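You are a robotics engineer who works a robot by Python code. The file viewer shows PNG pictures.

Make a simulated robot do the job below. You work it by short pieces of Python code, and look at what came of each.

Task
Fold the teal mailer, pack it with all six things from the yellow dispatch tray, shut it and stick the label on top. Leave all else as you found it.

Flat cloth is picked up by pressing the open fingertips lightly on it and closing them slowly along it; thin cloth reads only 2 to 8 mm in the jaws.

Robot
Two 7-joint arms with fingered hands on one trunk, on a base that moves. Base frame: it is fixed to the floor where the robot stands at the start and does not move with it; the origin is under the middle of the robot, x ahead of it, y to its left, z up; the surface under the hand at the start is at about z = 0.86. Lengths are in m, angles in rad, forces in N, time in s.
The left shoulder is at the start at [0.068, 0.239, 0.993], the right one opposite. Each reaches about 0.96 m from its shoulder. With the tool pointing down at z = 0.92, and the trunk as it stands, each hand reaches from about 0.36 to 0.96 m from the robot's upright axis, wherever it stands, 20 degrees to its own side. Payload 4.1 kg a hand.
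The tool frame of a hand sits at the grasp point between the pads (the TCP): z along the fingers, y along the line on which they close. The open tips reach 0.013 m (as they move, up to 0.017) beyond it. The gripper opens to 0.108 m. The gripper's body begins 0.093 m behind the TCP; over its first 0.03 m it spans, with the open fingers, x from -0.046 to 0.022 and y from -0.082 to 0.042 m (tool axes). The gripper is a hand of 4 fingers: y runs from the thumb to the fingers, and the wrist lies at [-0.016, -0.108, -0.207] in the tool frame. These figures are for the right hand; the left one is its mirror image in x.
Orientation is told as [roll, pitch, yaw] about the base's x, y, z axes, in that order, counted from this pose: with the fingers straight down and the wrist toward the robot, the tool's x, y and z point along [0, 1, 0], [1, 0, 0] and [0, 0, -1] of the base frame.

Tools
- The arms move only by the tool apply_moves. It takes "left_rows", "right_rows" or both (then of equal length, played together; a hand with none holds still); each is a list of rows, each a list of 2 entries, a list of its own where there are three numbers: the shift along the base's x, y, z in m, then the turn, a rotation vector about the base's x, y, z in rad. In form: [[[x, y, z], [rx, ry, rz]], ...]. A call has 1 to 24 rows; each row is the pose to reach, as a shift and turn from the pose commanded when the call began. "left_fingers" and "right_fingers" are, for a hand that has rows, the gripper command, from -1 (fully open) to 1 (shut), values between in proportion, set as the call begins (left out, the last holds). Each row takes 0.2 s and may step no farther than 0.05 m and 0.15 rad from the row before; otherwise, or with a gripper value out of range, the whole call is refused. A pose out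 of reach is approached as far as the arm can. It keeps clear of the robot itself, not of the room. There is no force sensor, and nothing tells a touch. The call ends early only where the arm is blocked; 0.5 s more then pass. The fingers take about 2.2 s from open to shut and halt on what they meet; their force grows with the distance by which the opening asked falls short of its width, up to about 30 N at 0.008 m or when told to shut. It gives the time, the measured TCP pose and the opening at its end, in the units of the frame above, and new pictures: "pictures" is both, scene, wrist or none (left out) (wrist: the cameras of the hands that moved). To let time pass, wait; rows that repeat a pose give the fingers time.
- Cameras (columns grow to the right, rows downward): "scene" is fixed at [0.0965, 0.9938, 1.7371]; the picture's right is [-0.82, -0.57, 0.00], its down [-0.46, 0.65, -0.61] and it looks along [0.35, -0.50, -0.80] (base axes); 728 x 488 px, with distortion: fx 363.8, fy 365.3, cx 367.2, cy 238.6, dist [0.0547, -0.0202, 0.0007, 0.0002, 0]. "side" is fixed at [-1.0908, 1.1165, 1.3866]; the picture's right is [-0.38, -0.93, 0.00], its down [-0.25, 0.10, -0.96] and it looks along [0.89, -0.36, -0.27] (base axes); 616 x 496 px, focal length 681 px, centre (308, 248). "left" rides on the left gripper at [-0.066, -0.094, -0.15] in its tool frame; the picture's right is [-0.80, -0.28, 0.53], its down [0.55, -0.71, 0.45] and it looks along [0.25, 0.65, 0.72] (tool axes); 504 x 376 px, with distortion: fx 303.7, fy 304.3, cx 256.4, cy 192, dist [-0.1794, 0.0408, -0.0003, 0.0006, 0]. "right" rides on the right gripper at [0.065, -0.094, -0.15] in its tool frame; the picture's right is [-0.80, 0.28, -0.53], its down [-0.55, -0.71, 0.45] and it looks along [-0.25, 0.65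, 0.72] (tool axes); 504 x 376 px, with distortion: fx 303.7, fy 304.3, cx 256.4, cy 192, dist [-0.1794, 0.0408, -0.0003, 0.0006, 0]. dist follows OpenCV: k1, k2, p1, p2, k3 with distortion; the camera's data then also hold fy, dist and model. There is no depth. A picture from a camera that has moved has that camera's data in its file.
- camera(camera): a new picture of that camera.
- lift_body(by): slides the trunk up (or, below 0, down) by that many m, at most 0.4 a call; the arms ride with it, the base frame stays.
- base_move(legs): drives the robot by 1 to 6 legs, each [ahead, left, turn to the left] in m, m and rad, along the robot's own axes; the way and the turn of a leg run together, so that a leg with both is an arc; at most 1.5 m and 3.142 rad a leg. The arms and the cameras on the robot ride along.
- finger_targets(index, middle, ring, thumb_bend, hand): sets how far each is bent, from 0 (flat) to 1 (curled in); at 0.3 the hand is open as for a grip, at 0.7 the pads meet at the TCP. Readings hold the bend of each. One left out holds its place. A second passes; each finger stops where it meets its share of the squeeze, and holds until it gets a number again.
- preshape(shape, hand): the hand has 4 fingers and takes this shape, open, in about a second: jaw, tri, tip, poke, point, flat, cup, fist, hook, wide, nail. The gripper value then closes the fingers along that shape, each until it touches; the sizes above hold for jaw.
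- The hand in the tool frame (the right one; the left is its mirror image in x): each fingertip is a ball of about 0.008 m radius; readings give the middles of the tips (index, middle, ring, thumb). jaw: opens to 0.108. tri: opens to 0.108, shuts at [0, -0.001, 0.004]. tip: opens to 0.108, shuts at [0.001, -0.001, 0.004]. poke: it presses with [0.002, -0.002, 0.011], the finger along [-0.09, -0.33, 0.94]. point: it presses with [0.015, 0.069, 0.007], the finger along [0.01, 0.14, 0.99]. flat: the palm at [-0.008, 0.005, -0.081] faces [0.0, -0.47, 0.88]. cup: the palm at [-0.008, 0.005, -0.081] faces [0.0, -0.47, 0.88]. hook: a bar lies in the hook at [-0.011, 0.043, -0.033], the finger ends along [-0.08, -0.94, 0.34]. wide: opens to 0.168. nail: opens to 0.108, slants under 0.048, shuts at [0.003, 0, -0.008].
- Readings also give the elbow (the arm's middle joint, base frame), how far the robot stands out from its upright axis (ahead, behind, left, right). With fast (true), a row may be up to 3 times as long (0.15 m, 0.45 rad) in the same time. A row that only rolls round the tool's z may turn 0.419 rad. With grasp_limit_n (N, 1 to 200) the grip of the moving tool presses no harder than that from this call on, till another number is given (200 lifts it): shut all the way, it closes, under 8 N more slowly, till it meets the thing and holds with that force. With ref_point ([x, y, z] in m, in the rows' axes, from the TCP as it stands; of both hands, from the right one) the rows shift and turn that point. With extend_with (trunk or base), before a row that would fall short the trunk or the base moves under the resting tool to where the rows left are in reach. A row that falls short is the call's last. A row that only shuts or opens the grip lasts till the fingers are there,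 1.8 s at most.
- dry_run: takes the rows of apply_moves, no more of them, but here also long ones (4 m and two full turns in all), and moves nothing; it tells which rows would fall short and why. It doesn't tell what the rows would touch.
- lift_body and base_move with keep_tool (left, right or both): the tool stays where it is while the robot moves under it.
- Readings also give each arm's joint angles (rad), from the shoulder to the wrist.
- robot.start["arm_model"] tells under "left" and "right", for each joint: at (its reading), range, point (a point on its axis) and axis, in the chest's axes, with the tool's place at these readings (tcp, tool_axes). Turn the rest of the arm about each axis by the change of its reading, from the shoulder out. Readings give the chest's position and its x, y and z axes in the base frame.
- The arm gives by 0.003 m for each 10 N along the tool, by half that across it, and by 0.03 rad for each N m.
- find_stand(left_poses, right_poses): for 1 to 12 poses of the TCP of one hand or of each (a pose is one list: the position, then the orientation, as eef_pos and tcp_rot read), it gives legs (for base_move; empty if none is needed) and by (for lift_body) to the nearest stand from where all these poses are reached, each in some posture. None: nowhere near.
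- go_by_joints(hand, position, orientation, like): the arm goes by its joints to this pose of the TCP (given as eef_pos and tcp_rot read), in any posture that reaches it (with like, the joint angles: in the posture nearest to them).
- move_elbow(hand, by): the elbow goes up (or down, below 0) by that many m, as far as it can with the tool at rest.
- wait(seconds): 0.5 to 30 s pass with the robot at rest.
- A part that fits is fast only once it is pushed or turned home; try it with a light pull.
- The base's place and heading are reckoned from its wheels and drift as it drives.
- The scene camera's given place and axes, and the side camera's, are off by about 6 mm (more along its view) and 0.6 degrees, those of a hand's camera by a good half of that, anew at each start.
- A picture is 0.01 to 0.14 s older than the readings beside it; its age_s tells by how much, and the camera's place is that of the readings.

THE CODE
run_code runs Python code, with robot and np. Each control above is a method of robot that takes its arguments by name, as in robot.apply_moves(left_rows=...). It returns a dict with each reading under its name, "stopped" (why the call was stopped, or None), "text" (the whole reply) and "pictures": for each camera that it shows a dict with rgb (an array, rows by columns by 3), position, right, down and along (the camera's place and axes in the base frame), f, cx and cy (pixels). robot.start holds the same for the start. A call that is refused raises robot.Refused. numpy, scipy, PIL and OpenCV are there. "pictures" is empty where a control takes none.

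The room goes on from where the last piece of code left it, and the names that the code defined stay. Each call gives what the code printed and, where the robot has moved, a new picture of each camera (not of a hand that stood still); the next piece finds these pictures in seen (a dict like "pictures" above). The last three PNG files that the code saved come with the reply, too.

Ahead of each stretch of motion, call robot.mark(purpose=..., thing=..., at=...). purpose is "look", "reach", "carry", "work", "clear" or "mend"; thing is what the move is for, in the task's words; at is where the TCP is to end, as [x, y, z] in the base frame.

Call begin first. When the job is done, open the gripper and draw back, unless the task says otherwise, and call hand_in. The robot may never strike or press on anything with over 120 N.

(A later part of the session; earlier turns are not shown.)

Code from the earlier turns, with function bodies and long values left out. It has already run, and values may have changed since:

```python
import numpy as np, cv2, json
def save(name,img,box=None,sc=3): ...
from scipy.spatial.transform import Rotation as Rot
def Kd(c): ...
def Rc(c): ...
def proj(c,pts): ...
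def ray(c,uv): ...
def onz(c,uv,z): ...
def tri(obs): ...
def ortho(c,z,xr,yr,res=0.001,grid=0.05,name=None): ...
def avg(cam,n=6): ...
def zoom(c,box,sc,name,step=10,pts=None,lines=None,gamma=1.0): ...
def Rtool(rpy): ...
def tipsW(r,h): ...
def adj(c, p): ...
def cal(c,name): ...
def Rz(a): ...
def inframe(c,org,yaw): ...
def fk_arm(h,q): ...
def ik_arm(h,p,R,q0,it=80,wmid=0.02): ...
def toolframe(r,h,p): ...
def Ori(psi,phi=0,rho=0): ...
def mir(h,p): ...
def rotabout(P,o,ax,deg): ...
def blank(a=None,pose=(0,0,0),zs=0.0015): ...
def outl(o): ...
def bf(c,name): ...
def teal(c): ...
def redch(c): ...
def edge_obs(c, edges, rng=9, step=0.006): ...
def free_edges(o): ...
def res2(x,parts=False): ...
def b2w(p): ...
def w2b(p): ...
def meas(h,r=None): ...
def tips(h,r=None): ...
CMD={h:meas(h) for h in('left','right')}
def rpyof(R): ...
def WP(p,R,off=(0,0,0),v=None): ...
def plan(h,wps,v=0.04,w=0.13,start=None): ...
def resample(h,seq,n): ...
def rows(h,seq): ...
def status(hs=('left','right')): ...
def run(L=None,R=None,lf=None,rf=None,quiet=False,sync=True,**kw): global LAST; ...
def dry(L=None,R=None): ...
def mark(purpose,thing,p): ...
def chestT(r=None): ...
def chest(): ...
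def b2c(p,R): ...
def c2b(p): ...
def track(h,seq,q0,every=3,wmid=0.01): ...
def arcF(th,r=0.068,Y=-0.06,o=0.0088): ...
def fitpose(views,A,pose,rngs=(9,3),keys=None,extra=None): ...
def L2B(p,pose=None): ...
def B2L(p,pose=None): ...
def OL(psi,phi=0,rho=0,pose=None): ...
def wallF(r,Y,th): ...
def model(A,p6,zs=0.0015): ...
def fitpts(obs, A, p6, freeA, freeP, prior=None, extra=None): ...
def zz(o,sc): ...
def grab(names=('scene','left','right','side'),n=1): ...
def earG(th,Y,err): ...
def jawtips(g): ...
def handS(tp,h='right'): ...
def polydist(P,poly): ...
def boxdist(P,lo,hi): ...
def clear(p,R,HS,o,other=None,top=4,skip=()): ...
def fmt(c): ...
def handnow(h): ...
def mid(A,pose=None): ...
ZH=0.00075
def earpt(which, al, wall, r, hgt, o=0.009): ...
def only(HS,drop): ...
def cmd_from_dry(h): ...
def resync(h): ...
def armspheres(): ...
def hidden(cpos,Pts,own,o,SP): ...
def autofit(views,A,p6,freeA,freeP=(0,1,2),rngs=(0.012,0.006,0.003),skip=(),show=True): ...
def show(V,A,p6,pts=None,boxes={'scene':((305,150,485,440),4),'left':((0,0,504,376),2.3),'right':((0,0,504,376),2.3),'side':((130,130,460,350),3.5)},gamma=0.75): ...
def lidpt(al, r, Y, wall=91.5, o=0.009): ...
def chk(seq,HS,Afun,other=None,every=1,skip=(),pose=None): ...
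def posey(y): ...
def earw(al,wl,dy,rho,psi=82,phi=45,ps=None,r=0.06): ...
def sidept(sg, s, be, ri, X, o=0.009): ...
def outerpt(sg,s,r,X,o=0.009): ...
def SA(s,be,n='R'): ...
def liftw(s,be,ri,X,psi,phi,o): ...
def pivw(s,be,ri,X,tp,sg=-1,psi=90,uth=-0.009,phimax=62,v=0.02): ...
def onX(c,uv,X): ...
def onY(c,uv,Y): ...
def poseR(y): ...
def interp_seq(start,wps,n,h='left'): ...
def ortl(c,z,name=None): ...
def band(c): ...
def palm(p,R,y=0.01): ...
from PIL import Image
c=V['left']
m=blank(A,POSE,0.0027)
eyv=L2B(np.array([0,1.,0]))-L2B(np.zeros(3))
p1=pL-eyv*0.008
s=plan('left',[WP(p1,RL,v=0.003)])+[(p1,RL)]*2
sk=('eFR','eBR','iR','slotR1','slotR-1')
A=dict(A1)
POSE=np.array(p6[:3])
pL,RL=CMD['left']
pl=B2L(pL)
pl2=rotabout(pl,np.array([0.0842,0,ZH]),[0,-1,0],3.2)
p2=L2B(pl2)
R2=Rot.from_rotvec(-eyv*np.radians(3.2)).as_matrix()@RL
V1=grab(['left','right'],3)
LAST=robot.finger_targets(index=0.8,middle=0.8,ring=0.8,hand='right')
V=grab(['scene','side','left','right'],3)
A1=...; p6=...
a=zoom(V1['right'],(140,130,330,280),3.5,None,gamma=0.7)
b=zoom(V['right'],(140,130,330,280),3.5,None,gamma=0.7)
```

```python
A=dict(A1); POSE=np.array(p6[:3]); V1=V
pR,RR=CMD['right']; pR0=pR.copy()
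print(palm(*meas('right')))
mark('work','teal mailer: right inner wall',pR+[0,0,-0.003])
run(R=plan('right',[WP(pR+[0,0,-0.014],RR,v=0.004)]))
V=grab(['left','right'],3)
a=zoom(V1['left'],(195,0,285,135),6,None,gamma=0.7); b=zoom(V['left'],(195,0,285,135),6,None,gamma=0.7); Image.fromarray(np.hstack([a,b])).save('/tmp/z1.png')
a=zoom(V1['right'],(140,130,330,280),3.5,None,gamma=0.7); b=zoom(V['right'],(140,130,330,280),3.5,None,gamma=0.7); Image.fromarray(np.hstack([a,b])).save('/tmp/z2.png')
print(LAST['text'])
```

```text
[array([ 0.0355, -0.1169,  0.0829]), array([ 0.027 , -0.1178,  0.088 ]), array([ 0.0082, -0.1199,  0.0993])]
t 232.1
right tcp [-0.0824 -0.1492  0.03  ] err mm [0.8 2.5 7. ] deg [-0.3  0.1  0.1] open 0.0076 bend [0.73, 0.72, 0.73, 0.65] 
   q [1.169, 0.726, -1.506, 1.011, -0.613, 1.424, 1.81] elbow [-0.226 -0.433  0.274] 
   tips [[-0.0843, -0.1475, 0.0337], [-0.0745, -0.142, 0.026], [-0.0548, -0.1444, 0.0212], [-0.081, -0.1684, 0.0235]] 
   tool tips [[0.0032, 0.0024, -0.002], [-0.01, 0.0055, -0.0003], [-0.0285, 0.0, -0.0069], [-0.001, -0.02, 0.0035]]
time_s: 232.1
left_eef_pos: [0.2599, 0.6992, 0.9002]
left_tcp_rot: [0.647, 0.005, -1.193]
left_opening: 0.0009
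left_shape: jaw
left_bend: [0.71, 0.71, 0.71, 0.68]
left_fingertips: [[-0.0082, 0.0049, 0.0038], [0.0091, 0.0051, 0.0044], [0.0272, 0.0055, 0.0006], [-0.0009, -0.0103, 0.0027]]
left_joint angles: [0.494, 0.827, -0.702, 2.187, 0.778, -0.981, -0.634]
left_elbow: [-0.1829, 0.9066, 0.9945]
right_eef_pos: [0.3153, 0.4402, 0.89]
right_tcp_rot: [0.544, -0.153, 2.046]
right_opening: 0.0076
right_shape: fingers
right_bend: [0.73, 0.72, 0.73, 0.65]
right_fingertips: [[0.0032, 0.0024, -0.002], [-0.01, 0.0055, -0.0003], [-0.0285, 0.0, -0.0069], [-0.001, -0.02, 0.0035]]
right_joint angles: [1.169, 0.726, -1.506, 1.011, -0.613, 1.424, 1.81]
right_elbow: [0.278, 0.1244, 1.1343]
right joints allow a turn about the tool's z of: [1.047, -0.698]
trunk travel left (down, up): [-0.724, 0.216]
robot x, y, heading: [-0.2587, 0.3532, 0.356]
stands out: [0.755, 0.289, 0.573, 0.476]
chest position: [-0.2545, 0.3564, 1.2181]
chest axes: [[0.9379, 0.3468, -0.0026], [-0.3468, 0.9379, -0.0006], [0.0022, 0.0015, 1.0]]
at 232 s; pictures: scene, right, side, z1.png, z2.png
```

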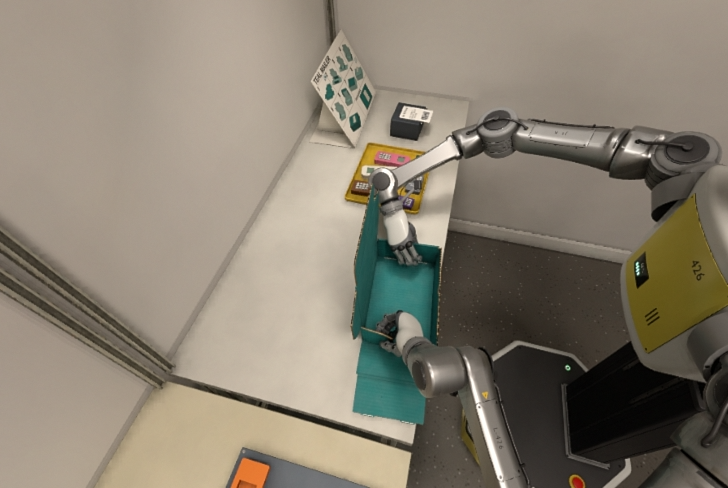

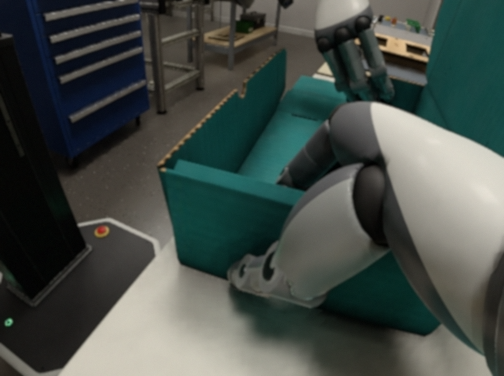

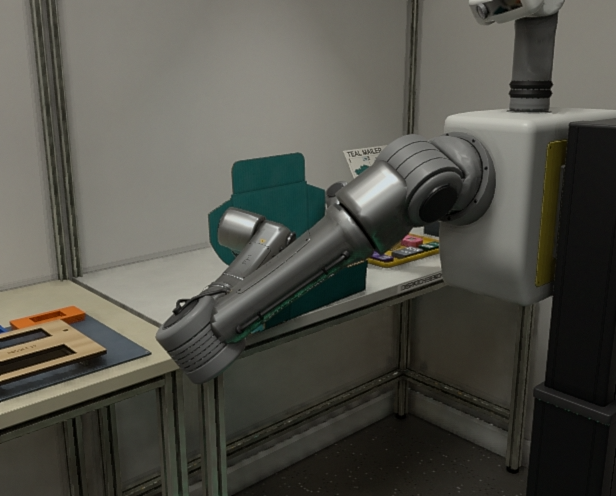

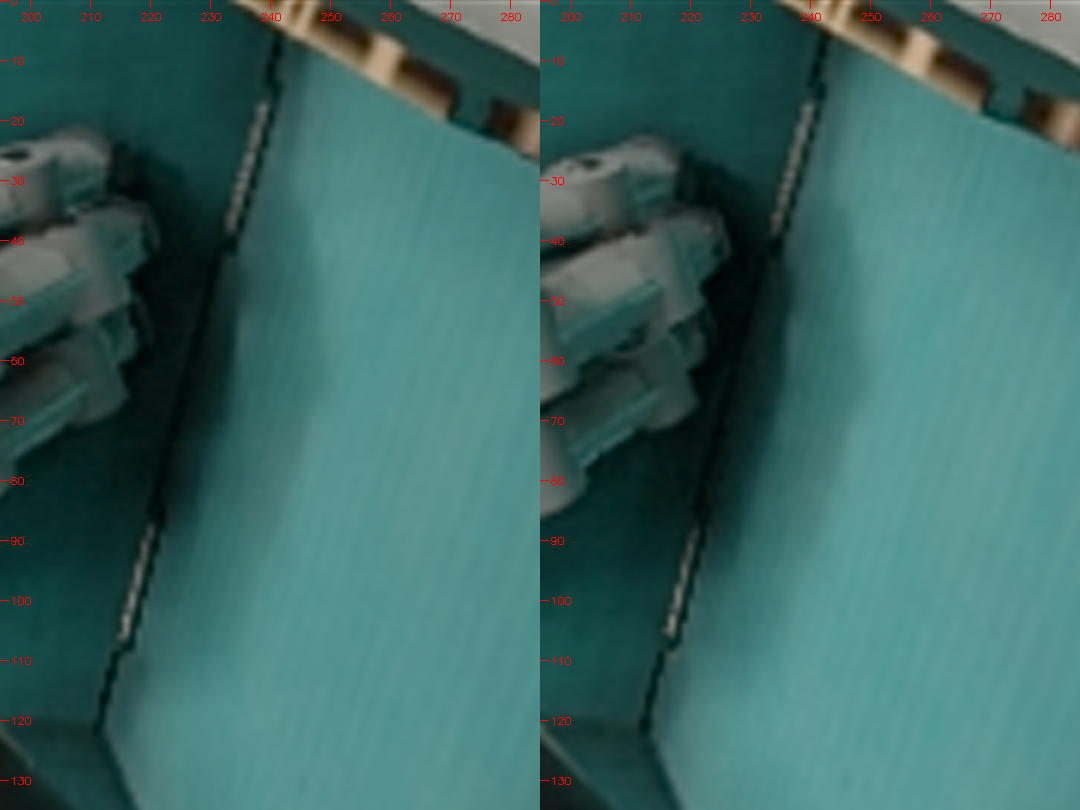

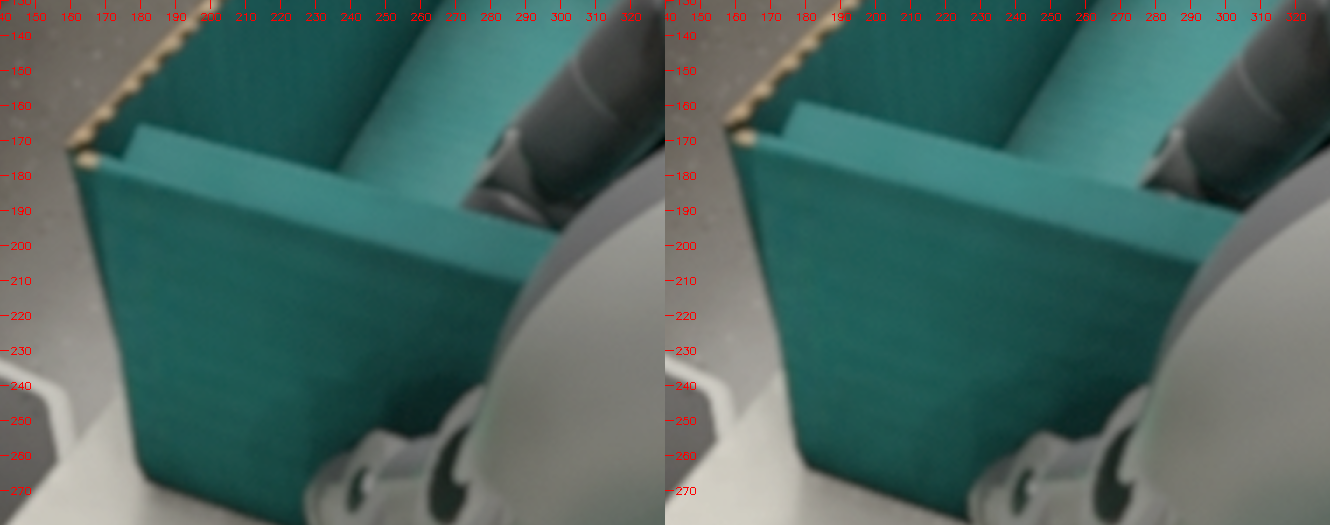

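```python
V=grab(['left','right'],6)
c=V['right']; print(B2L(c['position']))
zoom(c,(150,145,210,195),18,'/tmp/z1.png',step=5,gamma=0.7)
zoom(V['left'],(205,5,255,125),9,'/tmp/z2.png',step=5,gamma=0.55)
```

```text
[-0.0133 -0.2384  0.1701]
at 232 s; pictures: z1.png, z2.png
```

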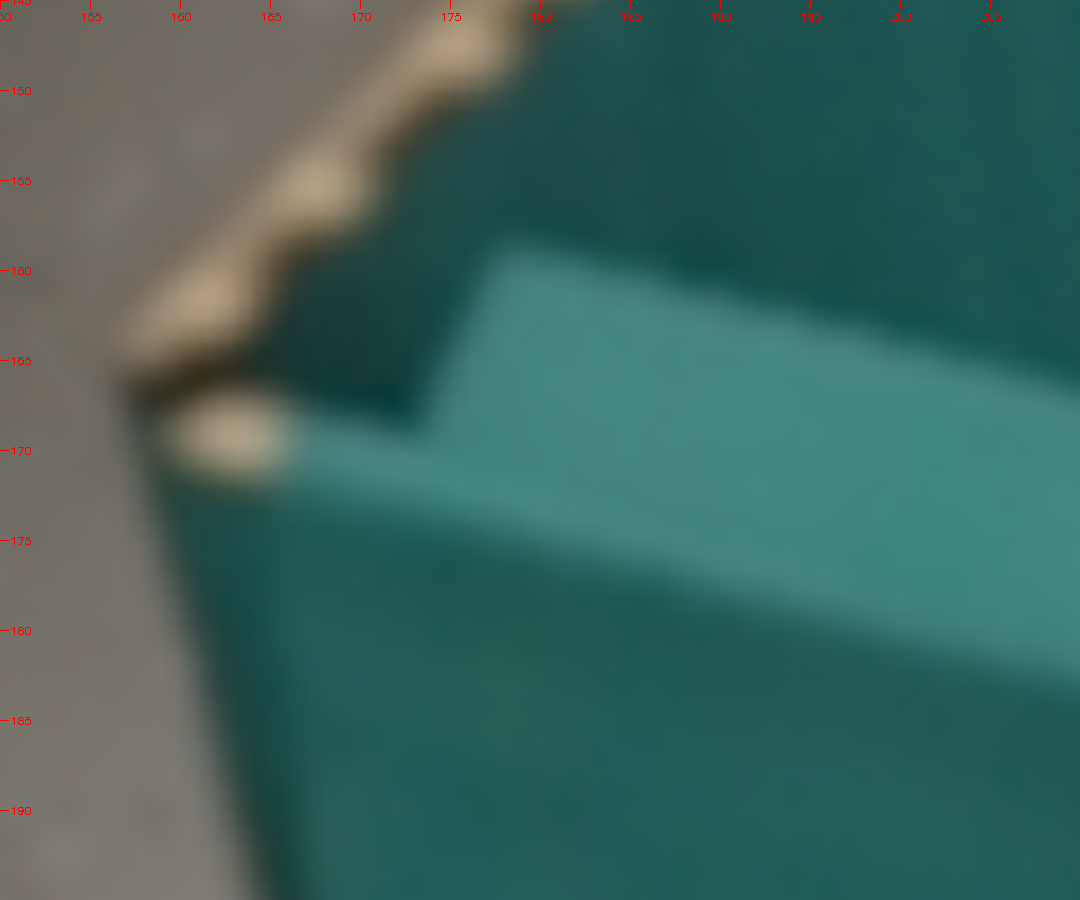

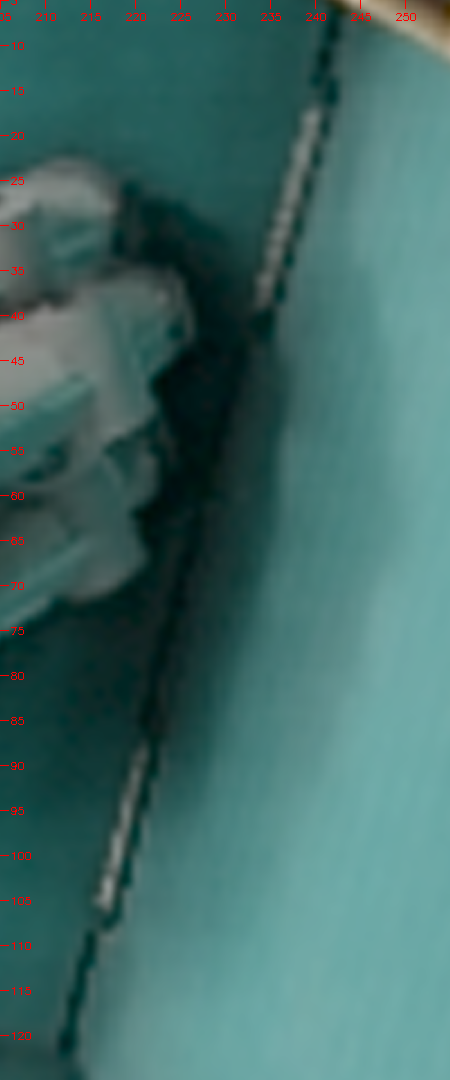

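```python
for X in (-0.079,-0.081,-0.083):
    a=onX(c,(173.5,169),X); b=onX(c,(178,158.3),X); d=b-a; print(X,a.round(4),b.round(4),np.hypot(d[1],d[2]).round(4),np.degrees(np.arctan2(d[2],d[1])).round(1))
for uv in [(163,169),(157,165.5),(165.5,173)]: print(uv,onX(c,uv,-0.085).round(4))
print(palm(*meas('right')),[B2L(t).round(4) for t in tips('right')])
```

```text
-0.079 [-0.079  -0.1358  0.0829] [-0.079  -0.1308  0.086 ] 0.0059 31.8
-0.081 [-0.081  -0.1327  0.0803] [-0.081  -0.1275  0.0835] 0.006 31.8
-0.083 [-0.083  -0.1295  0.0776] [-0.083  -0.1242  0.0809] 0.0062 31.8
(163, 169) [-0.085  -0.1358  0.0813]
(157, 165.5) [-0.085  -0.1403  0.0863]
(165.5, 173) [-0.085  -0.1341  0.0777]
[array([ 0.0369, -0.1159,  0.0773]), array([ 0.0283, -0.1168,  0.0824]), array([ 0.0095, -0.1189,  0.0937])] [array([-0.0396, -0.1184,  0.0337]), array([-0.0292, -0.1138,  0.026 ]), array([-0.0099, -0.1183,  0.0212]), array([-0.0384, -0.1394,  0.0235])]
at 232 s; pictures: none, as the robot has not moved
```

```python
V1=V
pR,RR=CMD['right']
run(R=plan('right',[WP(pR+[0,0,-0.013],RR,v=0.004)]))
V=grab(['left','right'],3)
def cmp2(V1,V):
    a=zoom(V1['left'],(195,0,285,135),6,None,gamma=0.6); b=zoom(V['left'],(195,0,285,135),6,None,gamma=0.6); Image.fromarray(np.hstack([a,b])).save('/tmp/z1.png')
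    a=zoom(V1['right'],(145,135,225,205),8,None,gamma=0.7); b=zoom(V['right'],(145,135,225,205),8,None,gamma=0.7); Image.fromarray(np.hstack([a,b])).save('/tmp/z2.png')
cmp2(V1,V)
```

```text
t 233.4
right tcp [-0.0823 -0.1498  0.0207] err mm [ 0.8  1.8 10.7] deg [-0.3 -1.1  0.3] open 0.0075 bend [0.73, 0.72, 0.74, 0.65] 
   q [1.161, 0.717, -1.508, 0.998, -0.623, 1.41, 1.787] elbow [-0.226 -0.431  0.267] 
   tips [[-0.084, -0.1496, 0.0244], [-0.0744, -0.1426, 0.0168], [-0.0546, -0.145, 0.0125], [-0.0807, -0.169, 0.0142]] 
   tool tips [[0.0032, 0.001, -0.0023], [-0.01, 0.0055, -0.0003], [-0.0285, 0.0, -0.0069], [-0.001, -0.02, 0.0035]]
at 233 s; pictures: scene, right, side, z1.png, z2.png
```

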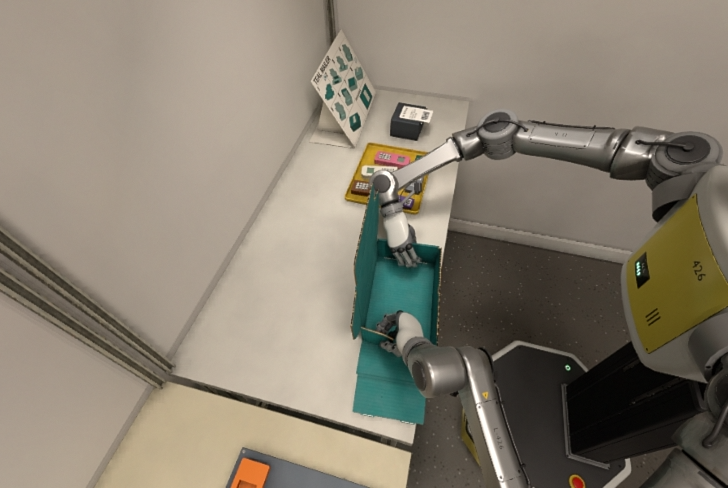

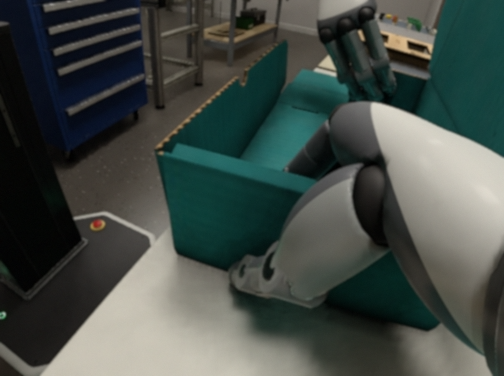

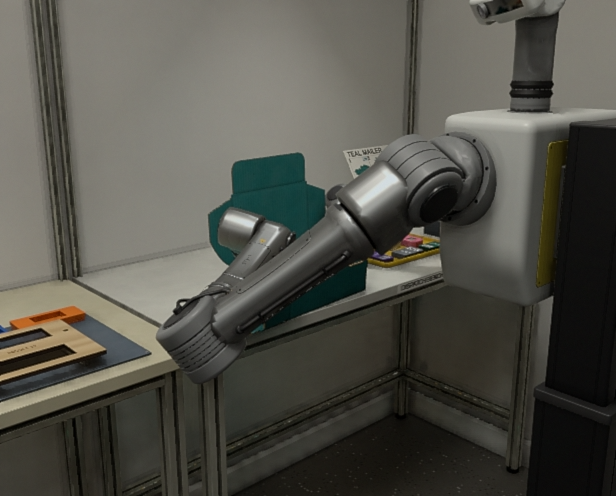

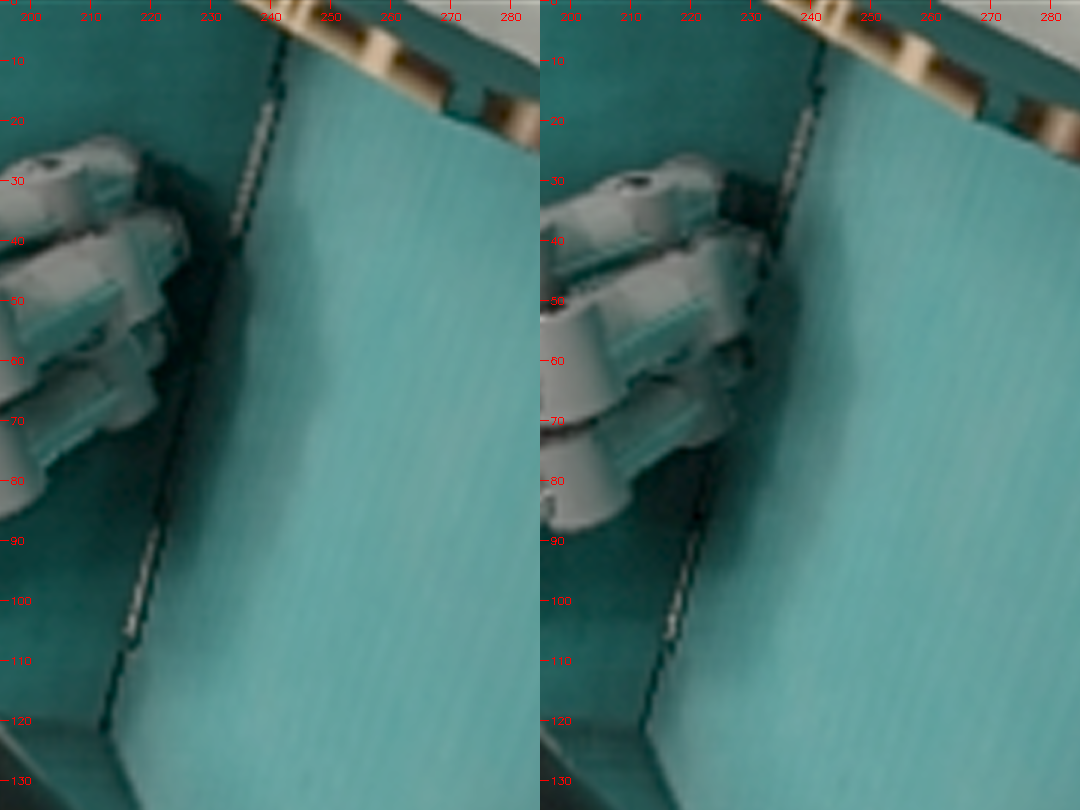

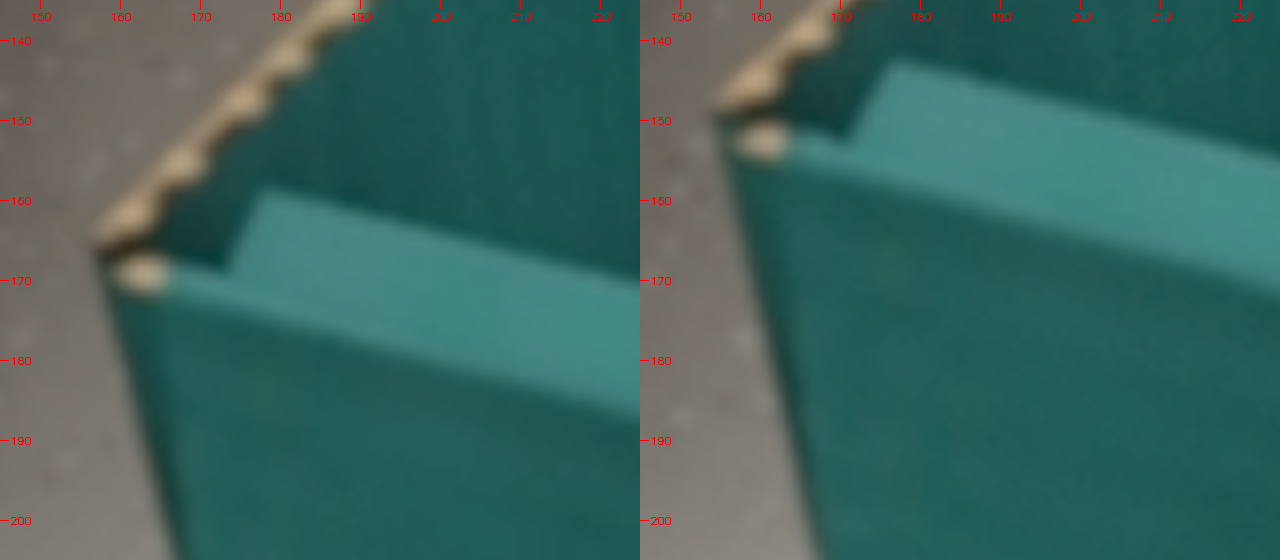

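```python
V=grab(['left','right','scene'],5)
zoom(V['left'],(110,0,270,140),7,'/tmp/z1.png',gamma=0.55)
zoom(V['right'],(230,90,504,376),3.8,'/tmp/z2.png',gamma=0.55)
c=V['right']
a=onX(c,(171,153),-0.081); b=onX(c,(176.5,142.2),-0.081); d=b-a; print(a,b,np.hypot(d[1],d[2]).round(4),np.degrees(np.arctan2(d[2],d[1])).round(1))
print(palm(*meas('right')),[B2L(t).round(4) for t in tips('right')])
p,R=meas('right')
for X in (0,0.02,0.04,0.06,0.08): print(X,(R.T@(L2B(np.array([X,-0.1275,0.0835]))-p)).round(4))
```

```text
[-0.081  -0.1333  0.0803] [-0.081  -0.1276  0.0832] 0.0063 26.7
[array([ 0.0358, -0.1162,  0.0696]), array([ 0.0272, -0.1172,  0.0745]), array([ 0.0081, -0.1193,  0.0854])] [array([-0.0395, -0.1204,  0.0244]), array([-0.0292, -0.1145,  0.0168]), array([-0.0097, -0.1189,  0.0125]), array([-0.0382, -0.1401,  0.0142])]
0 [-0.0011  0.0019 -0.0736]
0.02 [-0.0184  0.0013 -0.0836]
0.04 [-0.0357  0.0008 -0.0937]
0.06 [-0.053   0.0003 -0.1037]
0.08 [-0.0703 -0.0002 -0.1137]
at 233 s; pictures: z1.png, z2.png
```

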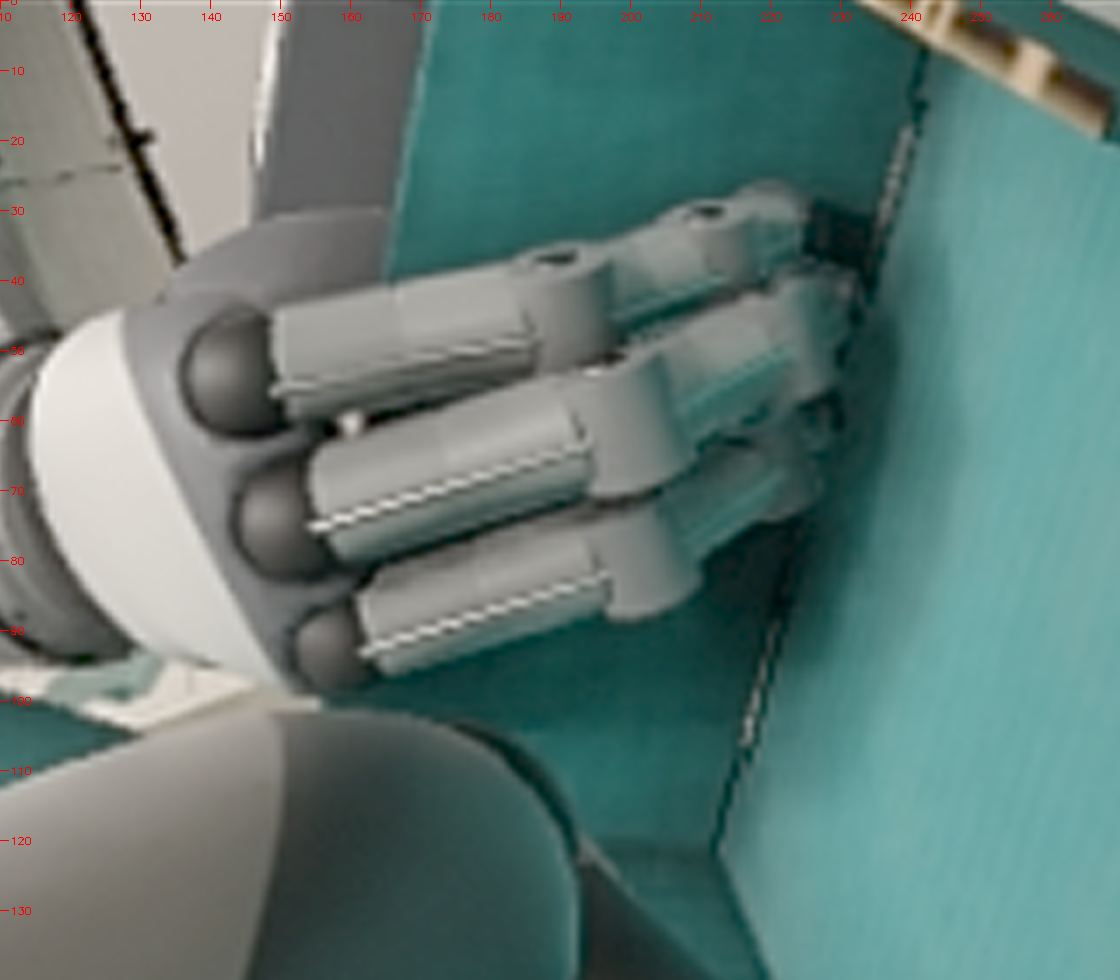

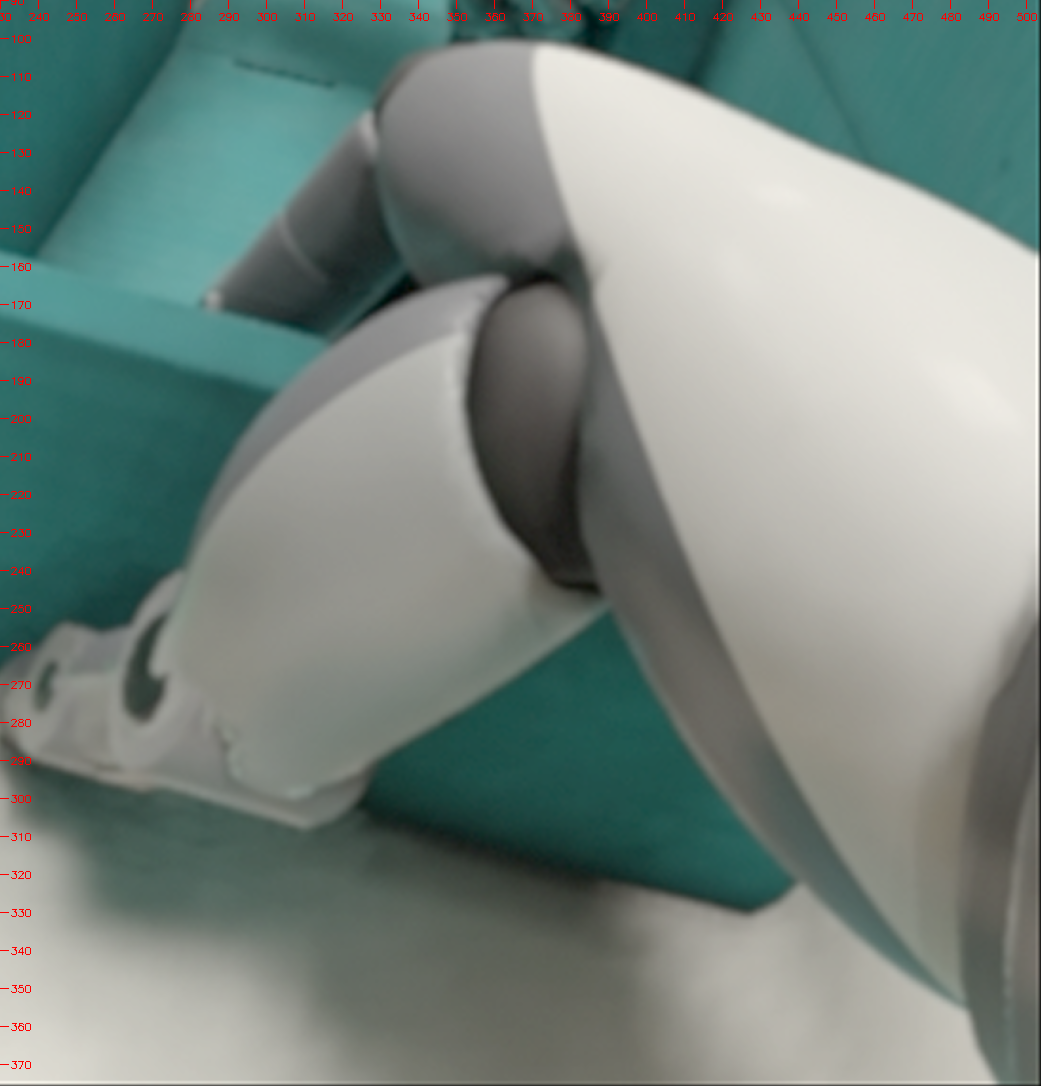

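```python
V1=V
pR,RR=CMD['right']
run(R=plan('right',[WP(pR+[0,0,-0.010],RR,v=0.004)]))
V=grab(['left','right'],3); cmp2(V1,V)
```

```text
t 234.5
right tcp [-0.0814 -0.1486  0.0169] err mm [ 1.7  3.1 16.9] deg [-0.  -1.8  0.3] open 0.0079 bend [0.74, 0.72, 0.74, 0.66] 
   q [1.157, 0.712, -1.508, 0.991, -0.627, 1.405, 1.775] elbow [-0.225 -0.428  0.27 ] 
   tips [[-0.0831, -0.1483, 0.0206], [-0.0734, -0.1413, 0.0132], [-0.0532, -0.1446, 0.0104], [-0.0794, -0.1674, 0.0098]] 
   tool tips [[0.0032, 0.001, -0.0023], [-0.01, 0.0055, -0.0003], [-0.028, -0.0008, -0.0083], [-0.0016, -0.0198, 0.0038]]
at 234 s; pictures: scene, side, z1.png, z2.png
```

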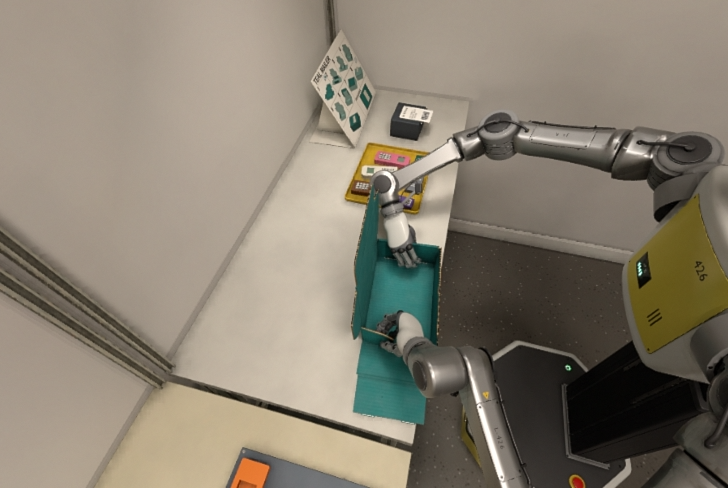

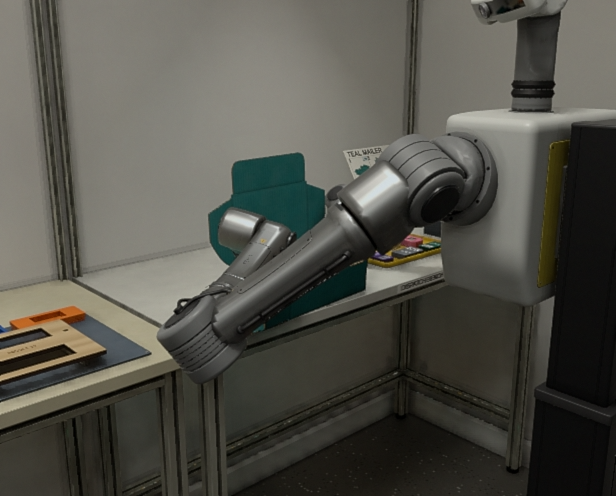

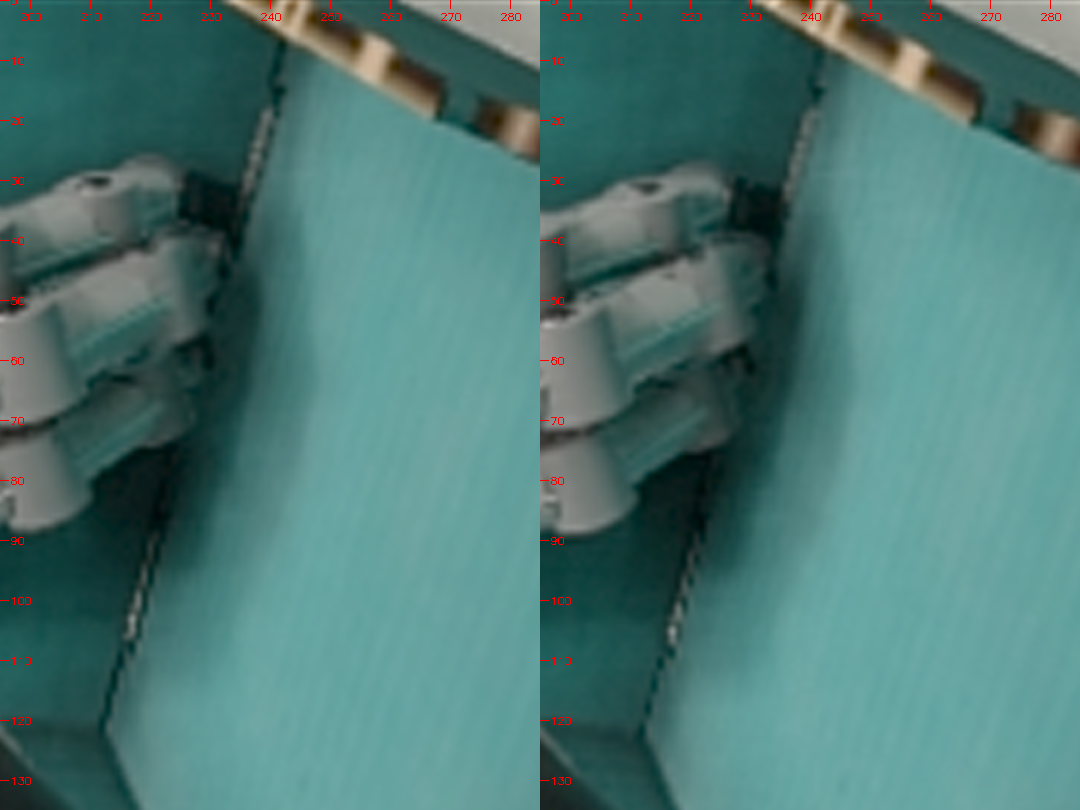

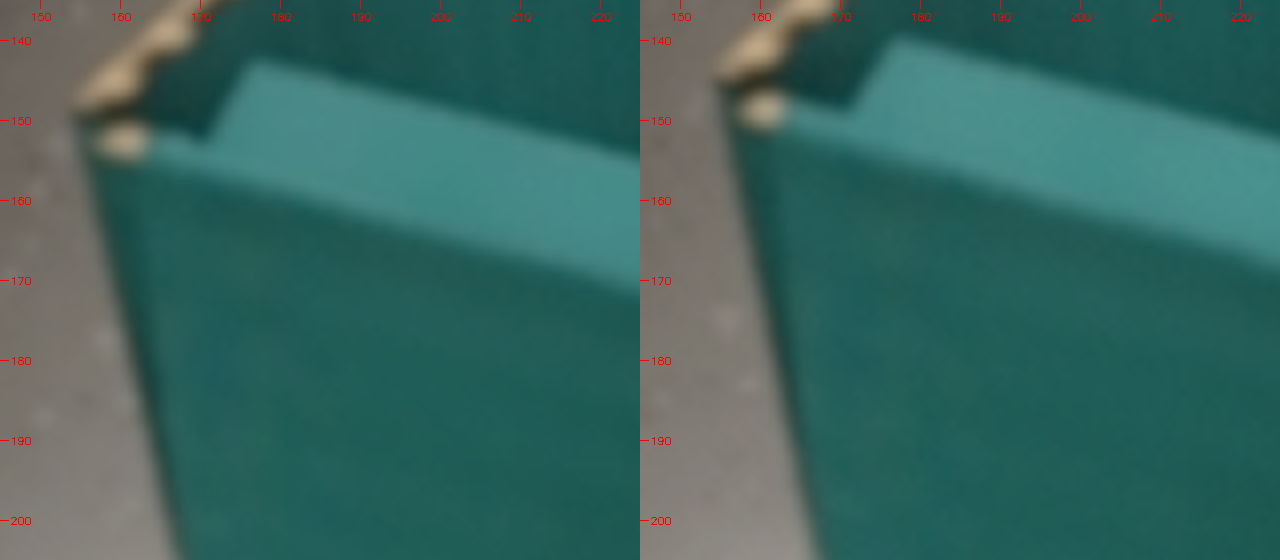

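```python
V=grab(['left','right'],6)
def spine_meas(c,us=(185,195,205,215),v0=130,v1=200):
    g=np.asarray(c['rgb']).astype(float)[:,:,1]; out=[]
    for u in us:
        pr=g[v0:v1,u-1:u+2].mean(1); pr=cv2.GaussianBlur(pr[:,None],(1,0),0.7,sigmaY=0.7)[:,0] if False else pr
        d=np.diff(pr); i=d.argmax(); j=d.argmin()
        def sub(i):
            w=d[i-2:i+3]; return (w*np.arange(i-2,i+3)).sum()/w.sum()+0.5+v0
        out.append((u,sub(i),sub(j)))
    return out
def onY_(c,uv,Y):
    a=onz(c,uv,0.0); o=c['position']; al,ol=B2L(a),B2L(o); t=(Y-ol[1])/(al[1]-ol[1]); return ol+(al-ol)*t
for nm,c in (('prev',V1['right']),('now',V['right'])):
    for u,a,b in spine_meas(c):
        print(nm,u,round(a,2),round(b,2),onY_(c,(u,a),-0.1275).round(4),onY_(c,(u,b),-0.1338).round(4))
c=V['right']
a=onX(c,(171.3,149.3),-0.081); b=onX(c,(177,139.4),-0.081); d=b-a; print(a,b,np.hypot(d[1],d[2]).round(4),np.degrees(np.arctan2(d[2],d[1])).round(1))
zoom(c,(150,130,210,180),18,'/tmp/z1.png',step=5,gamma=0.7)
zoom(V['left'],(205,5,255,125),9,'/tmp/z2.png',step=5,gamma=0.55)
```

```text
prev 185 144.6 160.36 [-0.0764 -0.1275  0.083 ] [-0.0733 -0.1338  0.0787]
prev 195 147.28 163.24 [-0.0711 -0.1275  0.0829] [-0.0681 -0.1338  0.0786]
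prev 205 149.73 165.64 [-0.0658 -0.1275  0.083 ] [-0.0629 -0.1338  0.0788]
prev 215 152.39 168.2 [-0.0607 -0.1275  0.083 ] [-0.0579 -0.1338  0.0789]
now 185 141.89 156.7 [-0.0759 -0.1275  0.083 ] [-0.0727 -0.1338  0.0794]
now 195 144.5 159.68 [-0.0706 -0.1275  0.0831] [-0.0675 -0.1338  0.0793]
now 205 147.27 162.49 [-0.0655 -0.1275  0.083 ] [-0.0625 -0.1338  0.0794]
now 215 149.96 164.8 [-0.0604 -0.1275  0.0831] [-0.0576 -0.1338  0.0797]
[-0.081  -0.1318  0.0799] [-0.081  -0.1261  0.0822] 0.0062 22.3
at 234 s; pictures: z1.png, z2.png
```

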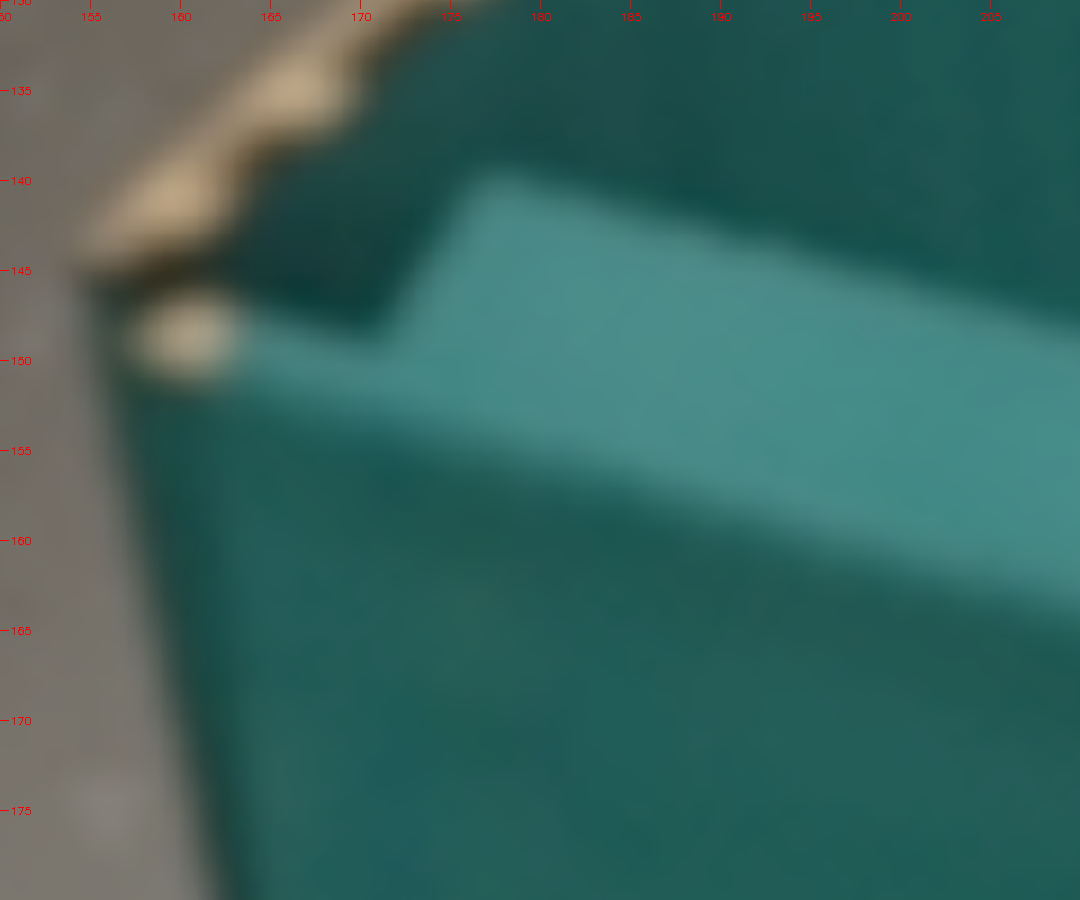

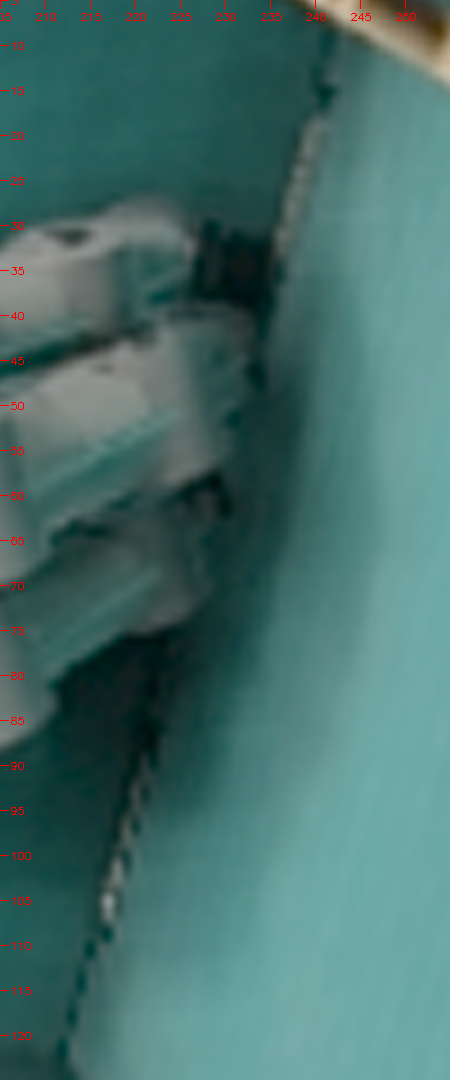

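```python
V1=V
LAST=robot.finger_targets(thumb_bend=0.58,hand='right'); status(['right'])
V=grab(['left','right'],4); cmp2(V1,V)
def spm(c,v0=120,v1=200):
    r=[(onY_(c,(u,a),-0.1275)[2],onY_(c,(u,b),-0.1338)[2]) for u,a,b in spine_meas(c,v0=v0,v1=v1)]; r=np.array(r).mean(0); print('ridge,outer',r.round(4),'diff',(r[0]-r[1]).round(4))
spm(V1['right']); spm(V['right'])
```

```text
right tcp [-0.0817 -0.1452  0.0178] err mm [ 1.5  6.5 17.8] deg [-0.4 -1.9 -0.1] open 0.0126 bend [0.75, 0.72, 0.75, 0.53] 
   q [1.159, 0.71, -1.508, 0.993, -0.627, 1.396, 1.787] elbow [-0.224 -0.429  0.269] 
   tips [[-0.0825, -0.148, 0.0231], [-0.0736, -0.138, 0.014], [-0.0522, -0.1451, 0.0106], [-0.0779, -0.1726, 0.0116]] 
   tool tips [[0.0038, -0.0019, -0.0043], [-0.01, 0.0055, -0.0003], [-0.0287, -0.0046, -0.0085], [-0.0013, -0.0283, 0.0017]]
ridge,outer [0.083  0.0795] diff 0.0036
Traceback (most recent call last):
  File "code120", line 6, in <module>
    spm(V1['right']); spm(V['right'])
                      ~~~^^^^^^^^^^^^
  File "code120", line 5, in spm
    r=[(onY_(c,(u,a),-0.1275)[2],onY_(c,(u,b),-0.1338)[2]) for u,a,b in spine_meas(c,v0=v0,v1=v1)]; r=np.array(r).mean(0); print('ridge,outer',r.round(4),'diff',(r[0]-r[1]).round(4))
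                                                                        ~~~~~~~~~~^^^^^^^^^^^^^^^
  File "code119", line 9, in spine_meas
    out.append((u,sub(i),sub(j)))
                         ~~~^^^
  File "code119", line 8, in sub
    w=d[i-2:i+3]; return (w*np.arange(i-2,i+3)).sum()/w.sum()+0.5+v0
                          ~^~~~~~~~~~~~~~~~~~~
ValueError: operands could not be broadcast together with shapes (0,) (5,)
at 236 s; pictures: scene, right, side, z1.png, z2.png
```

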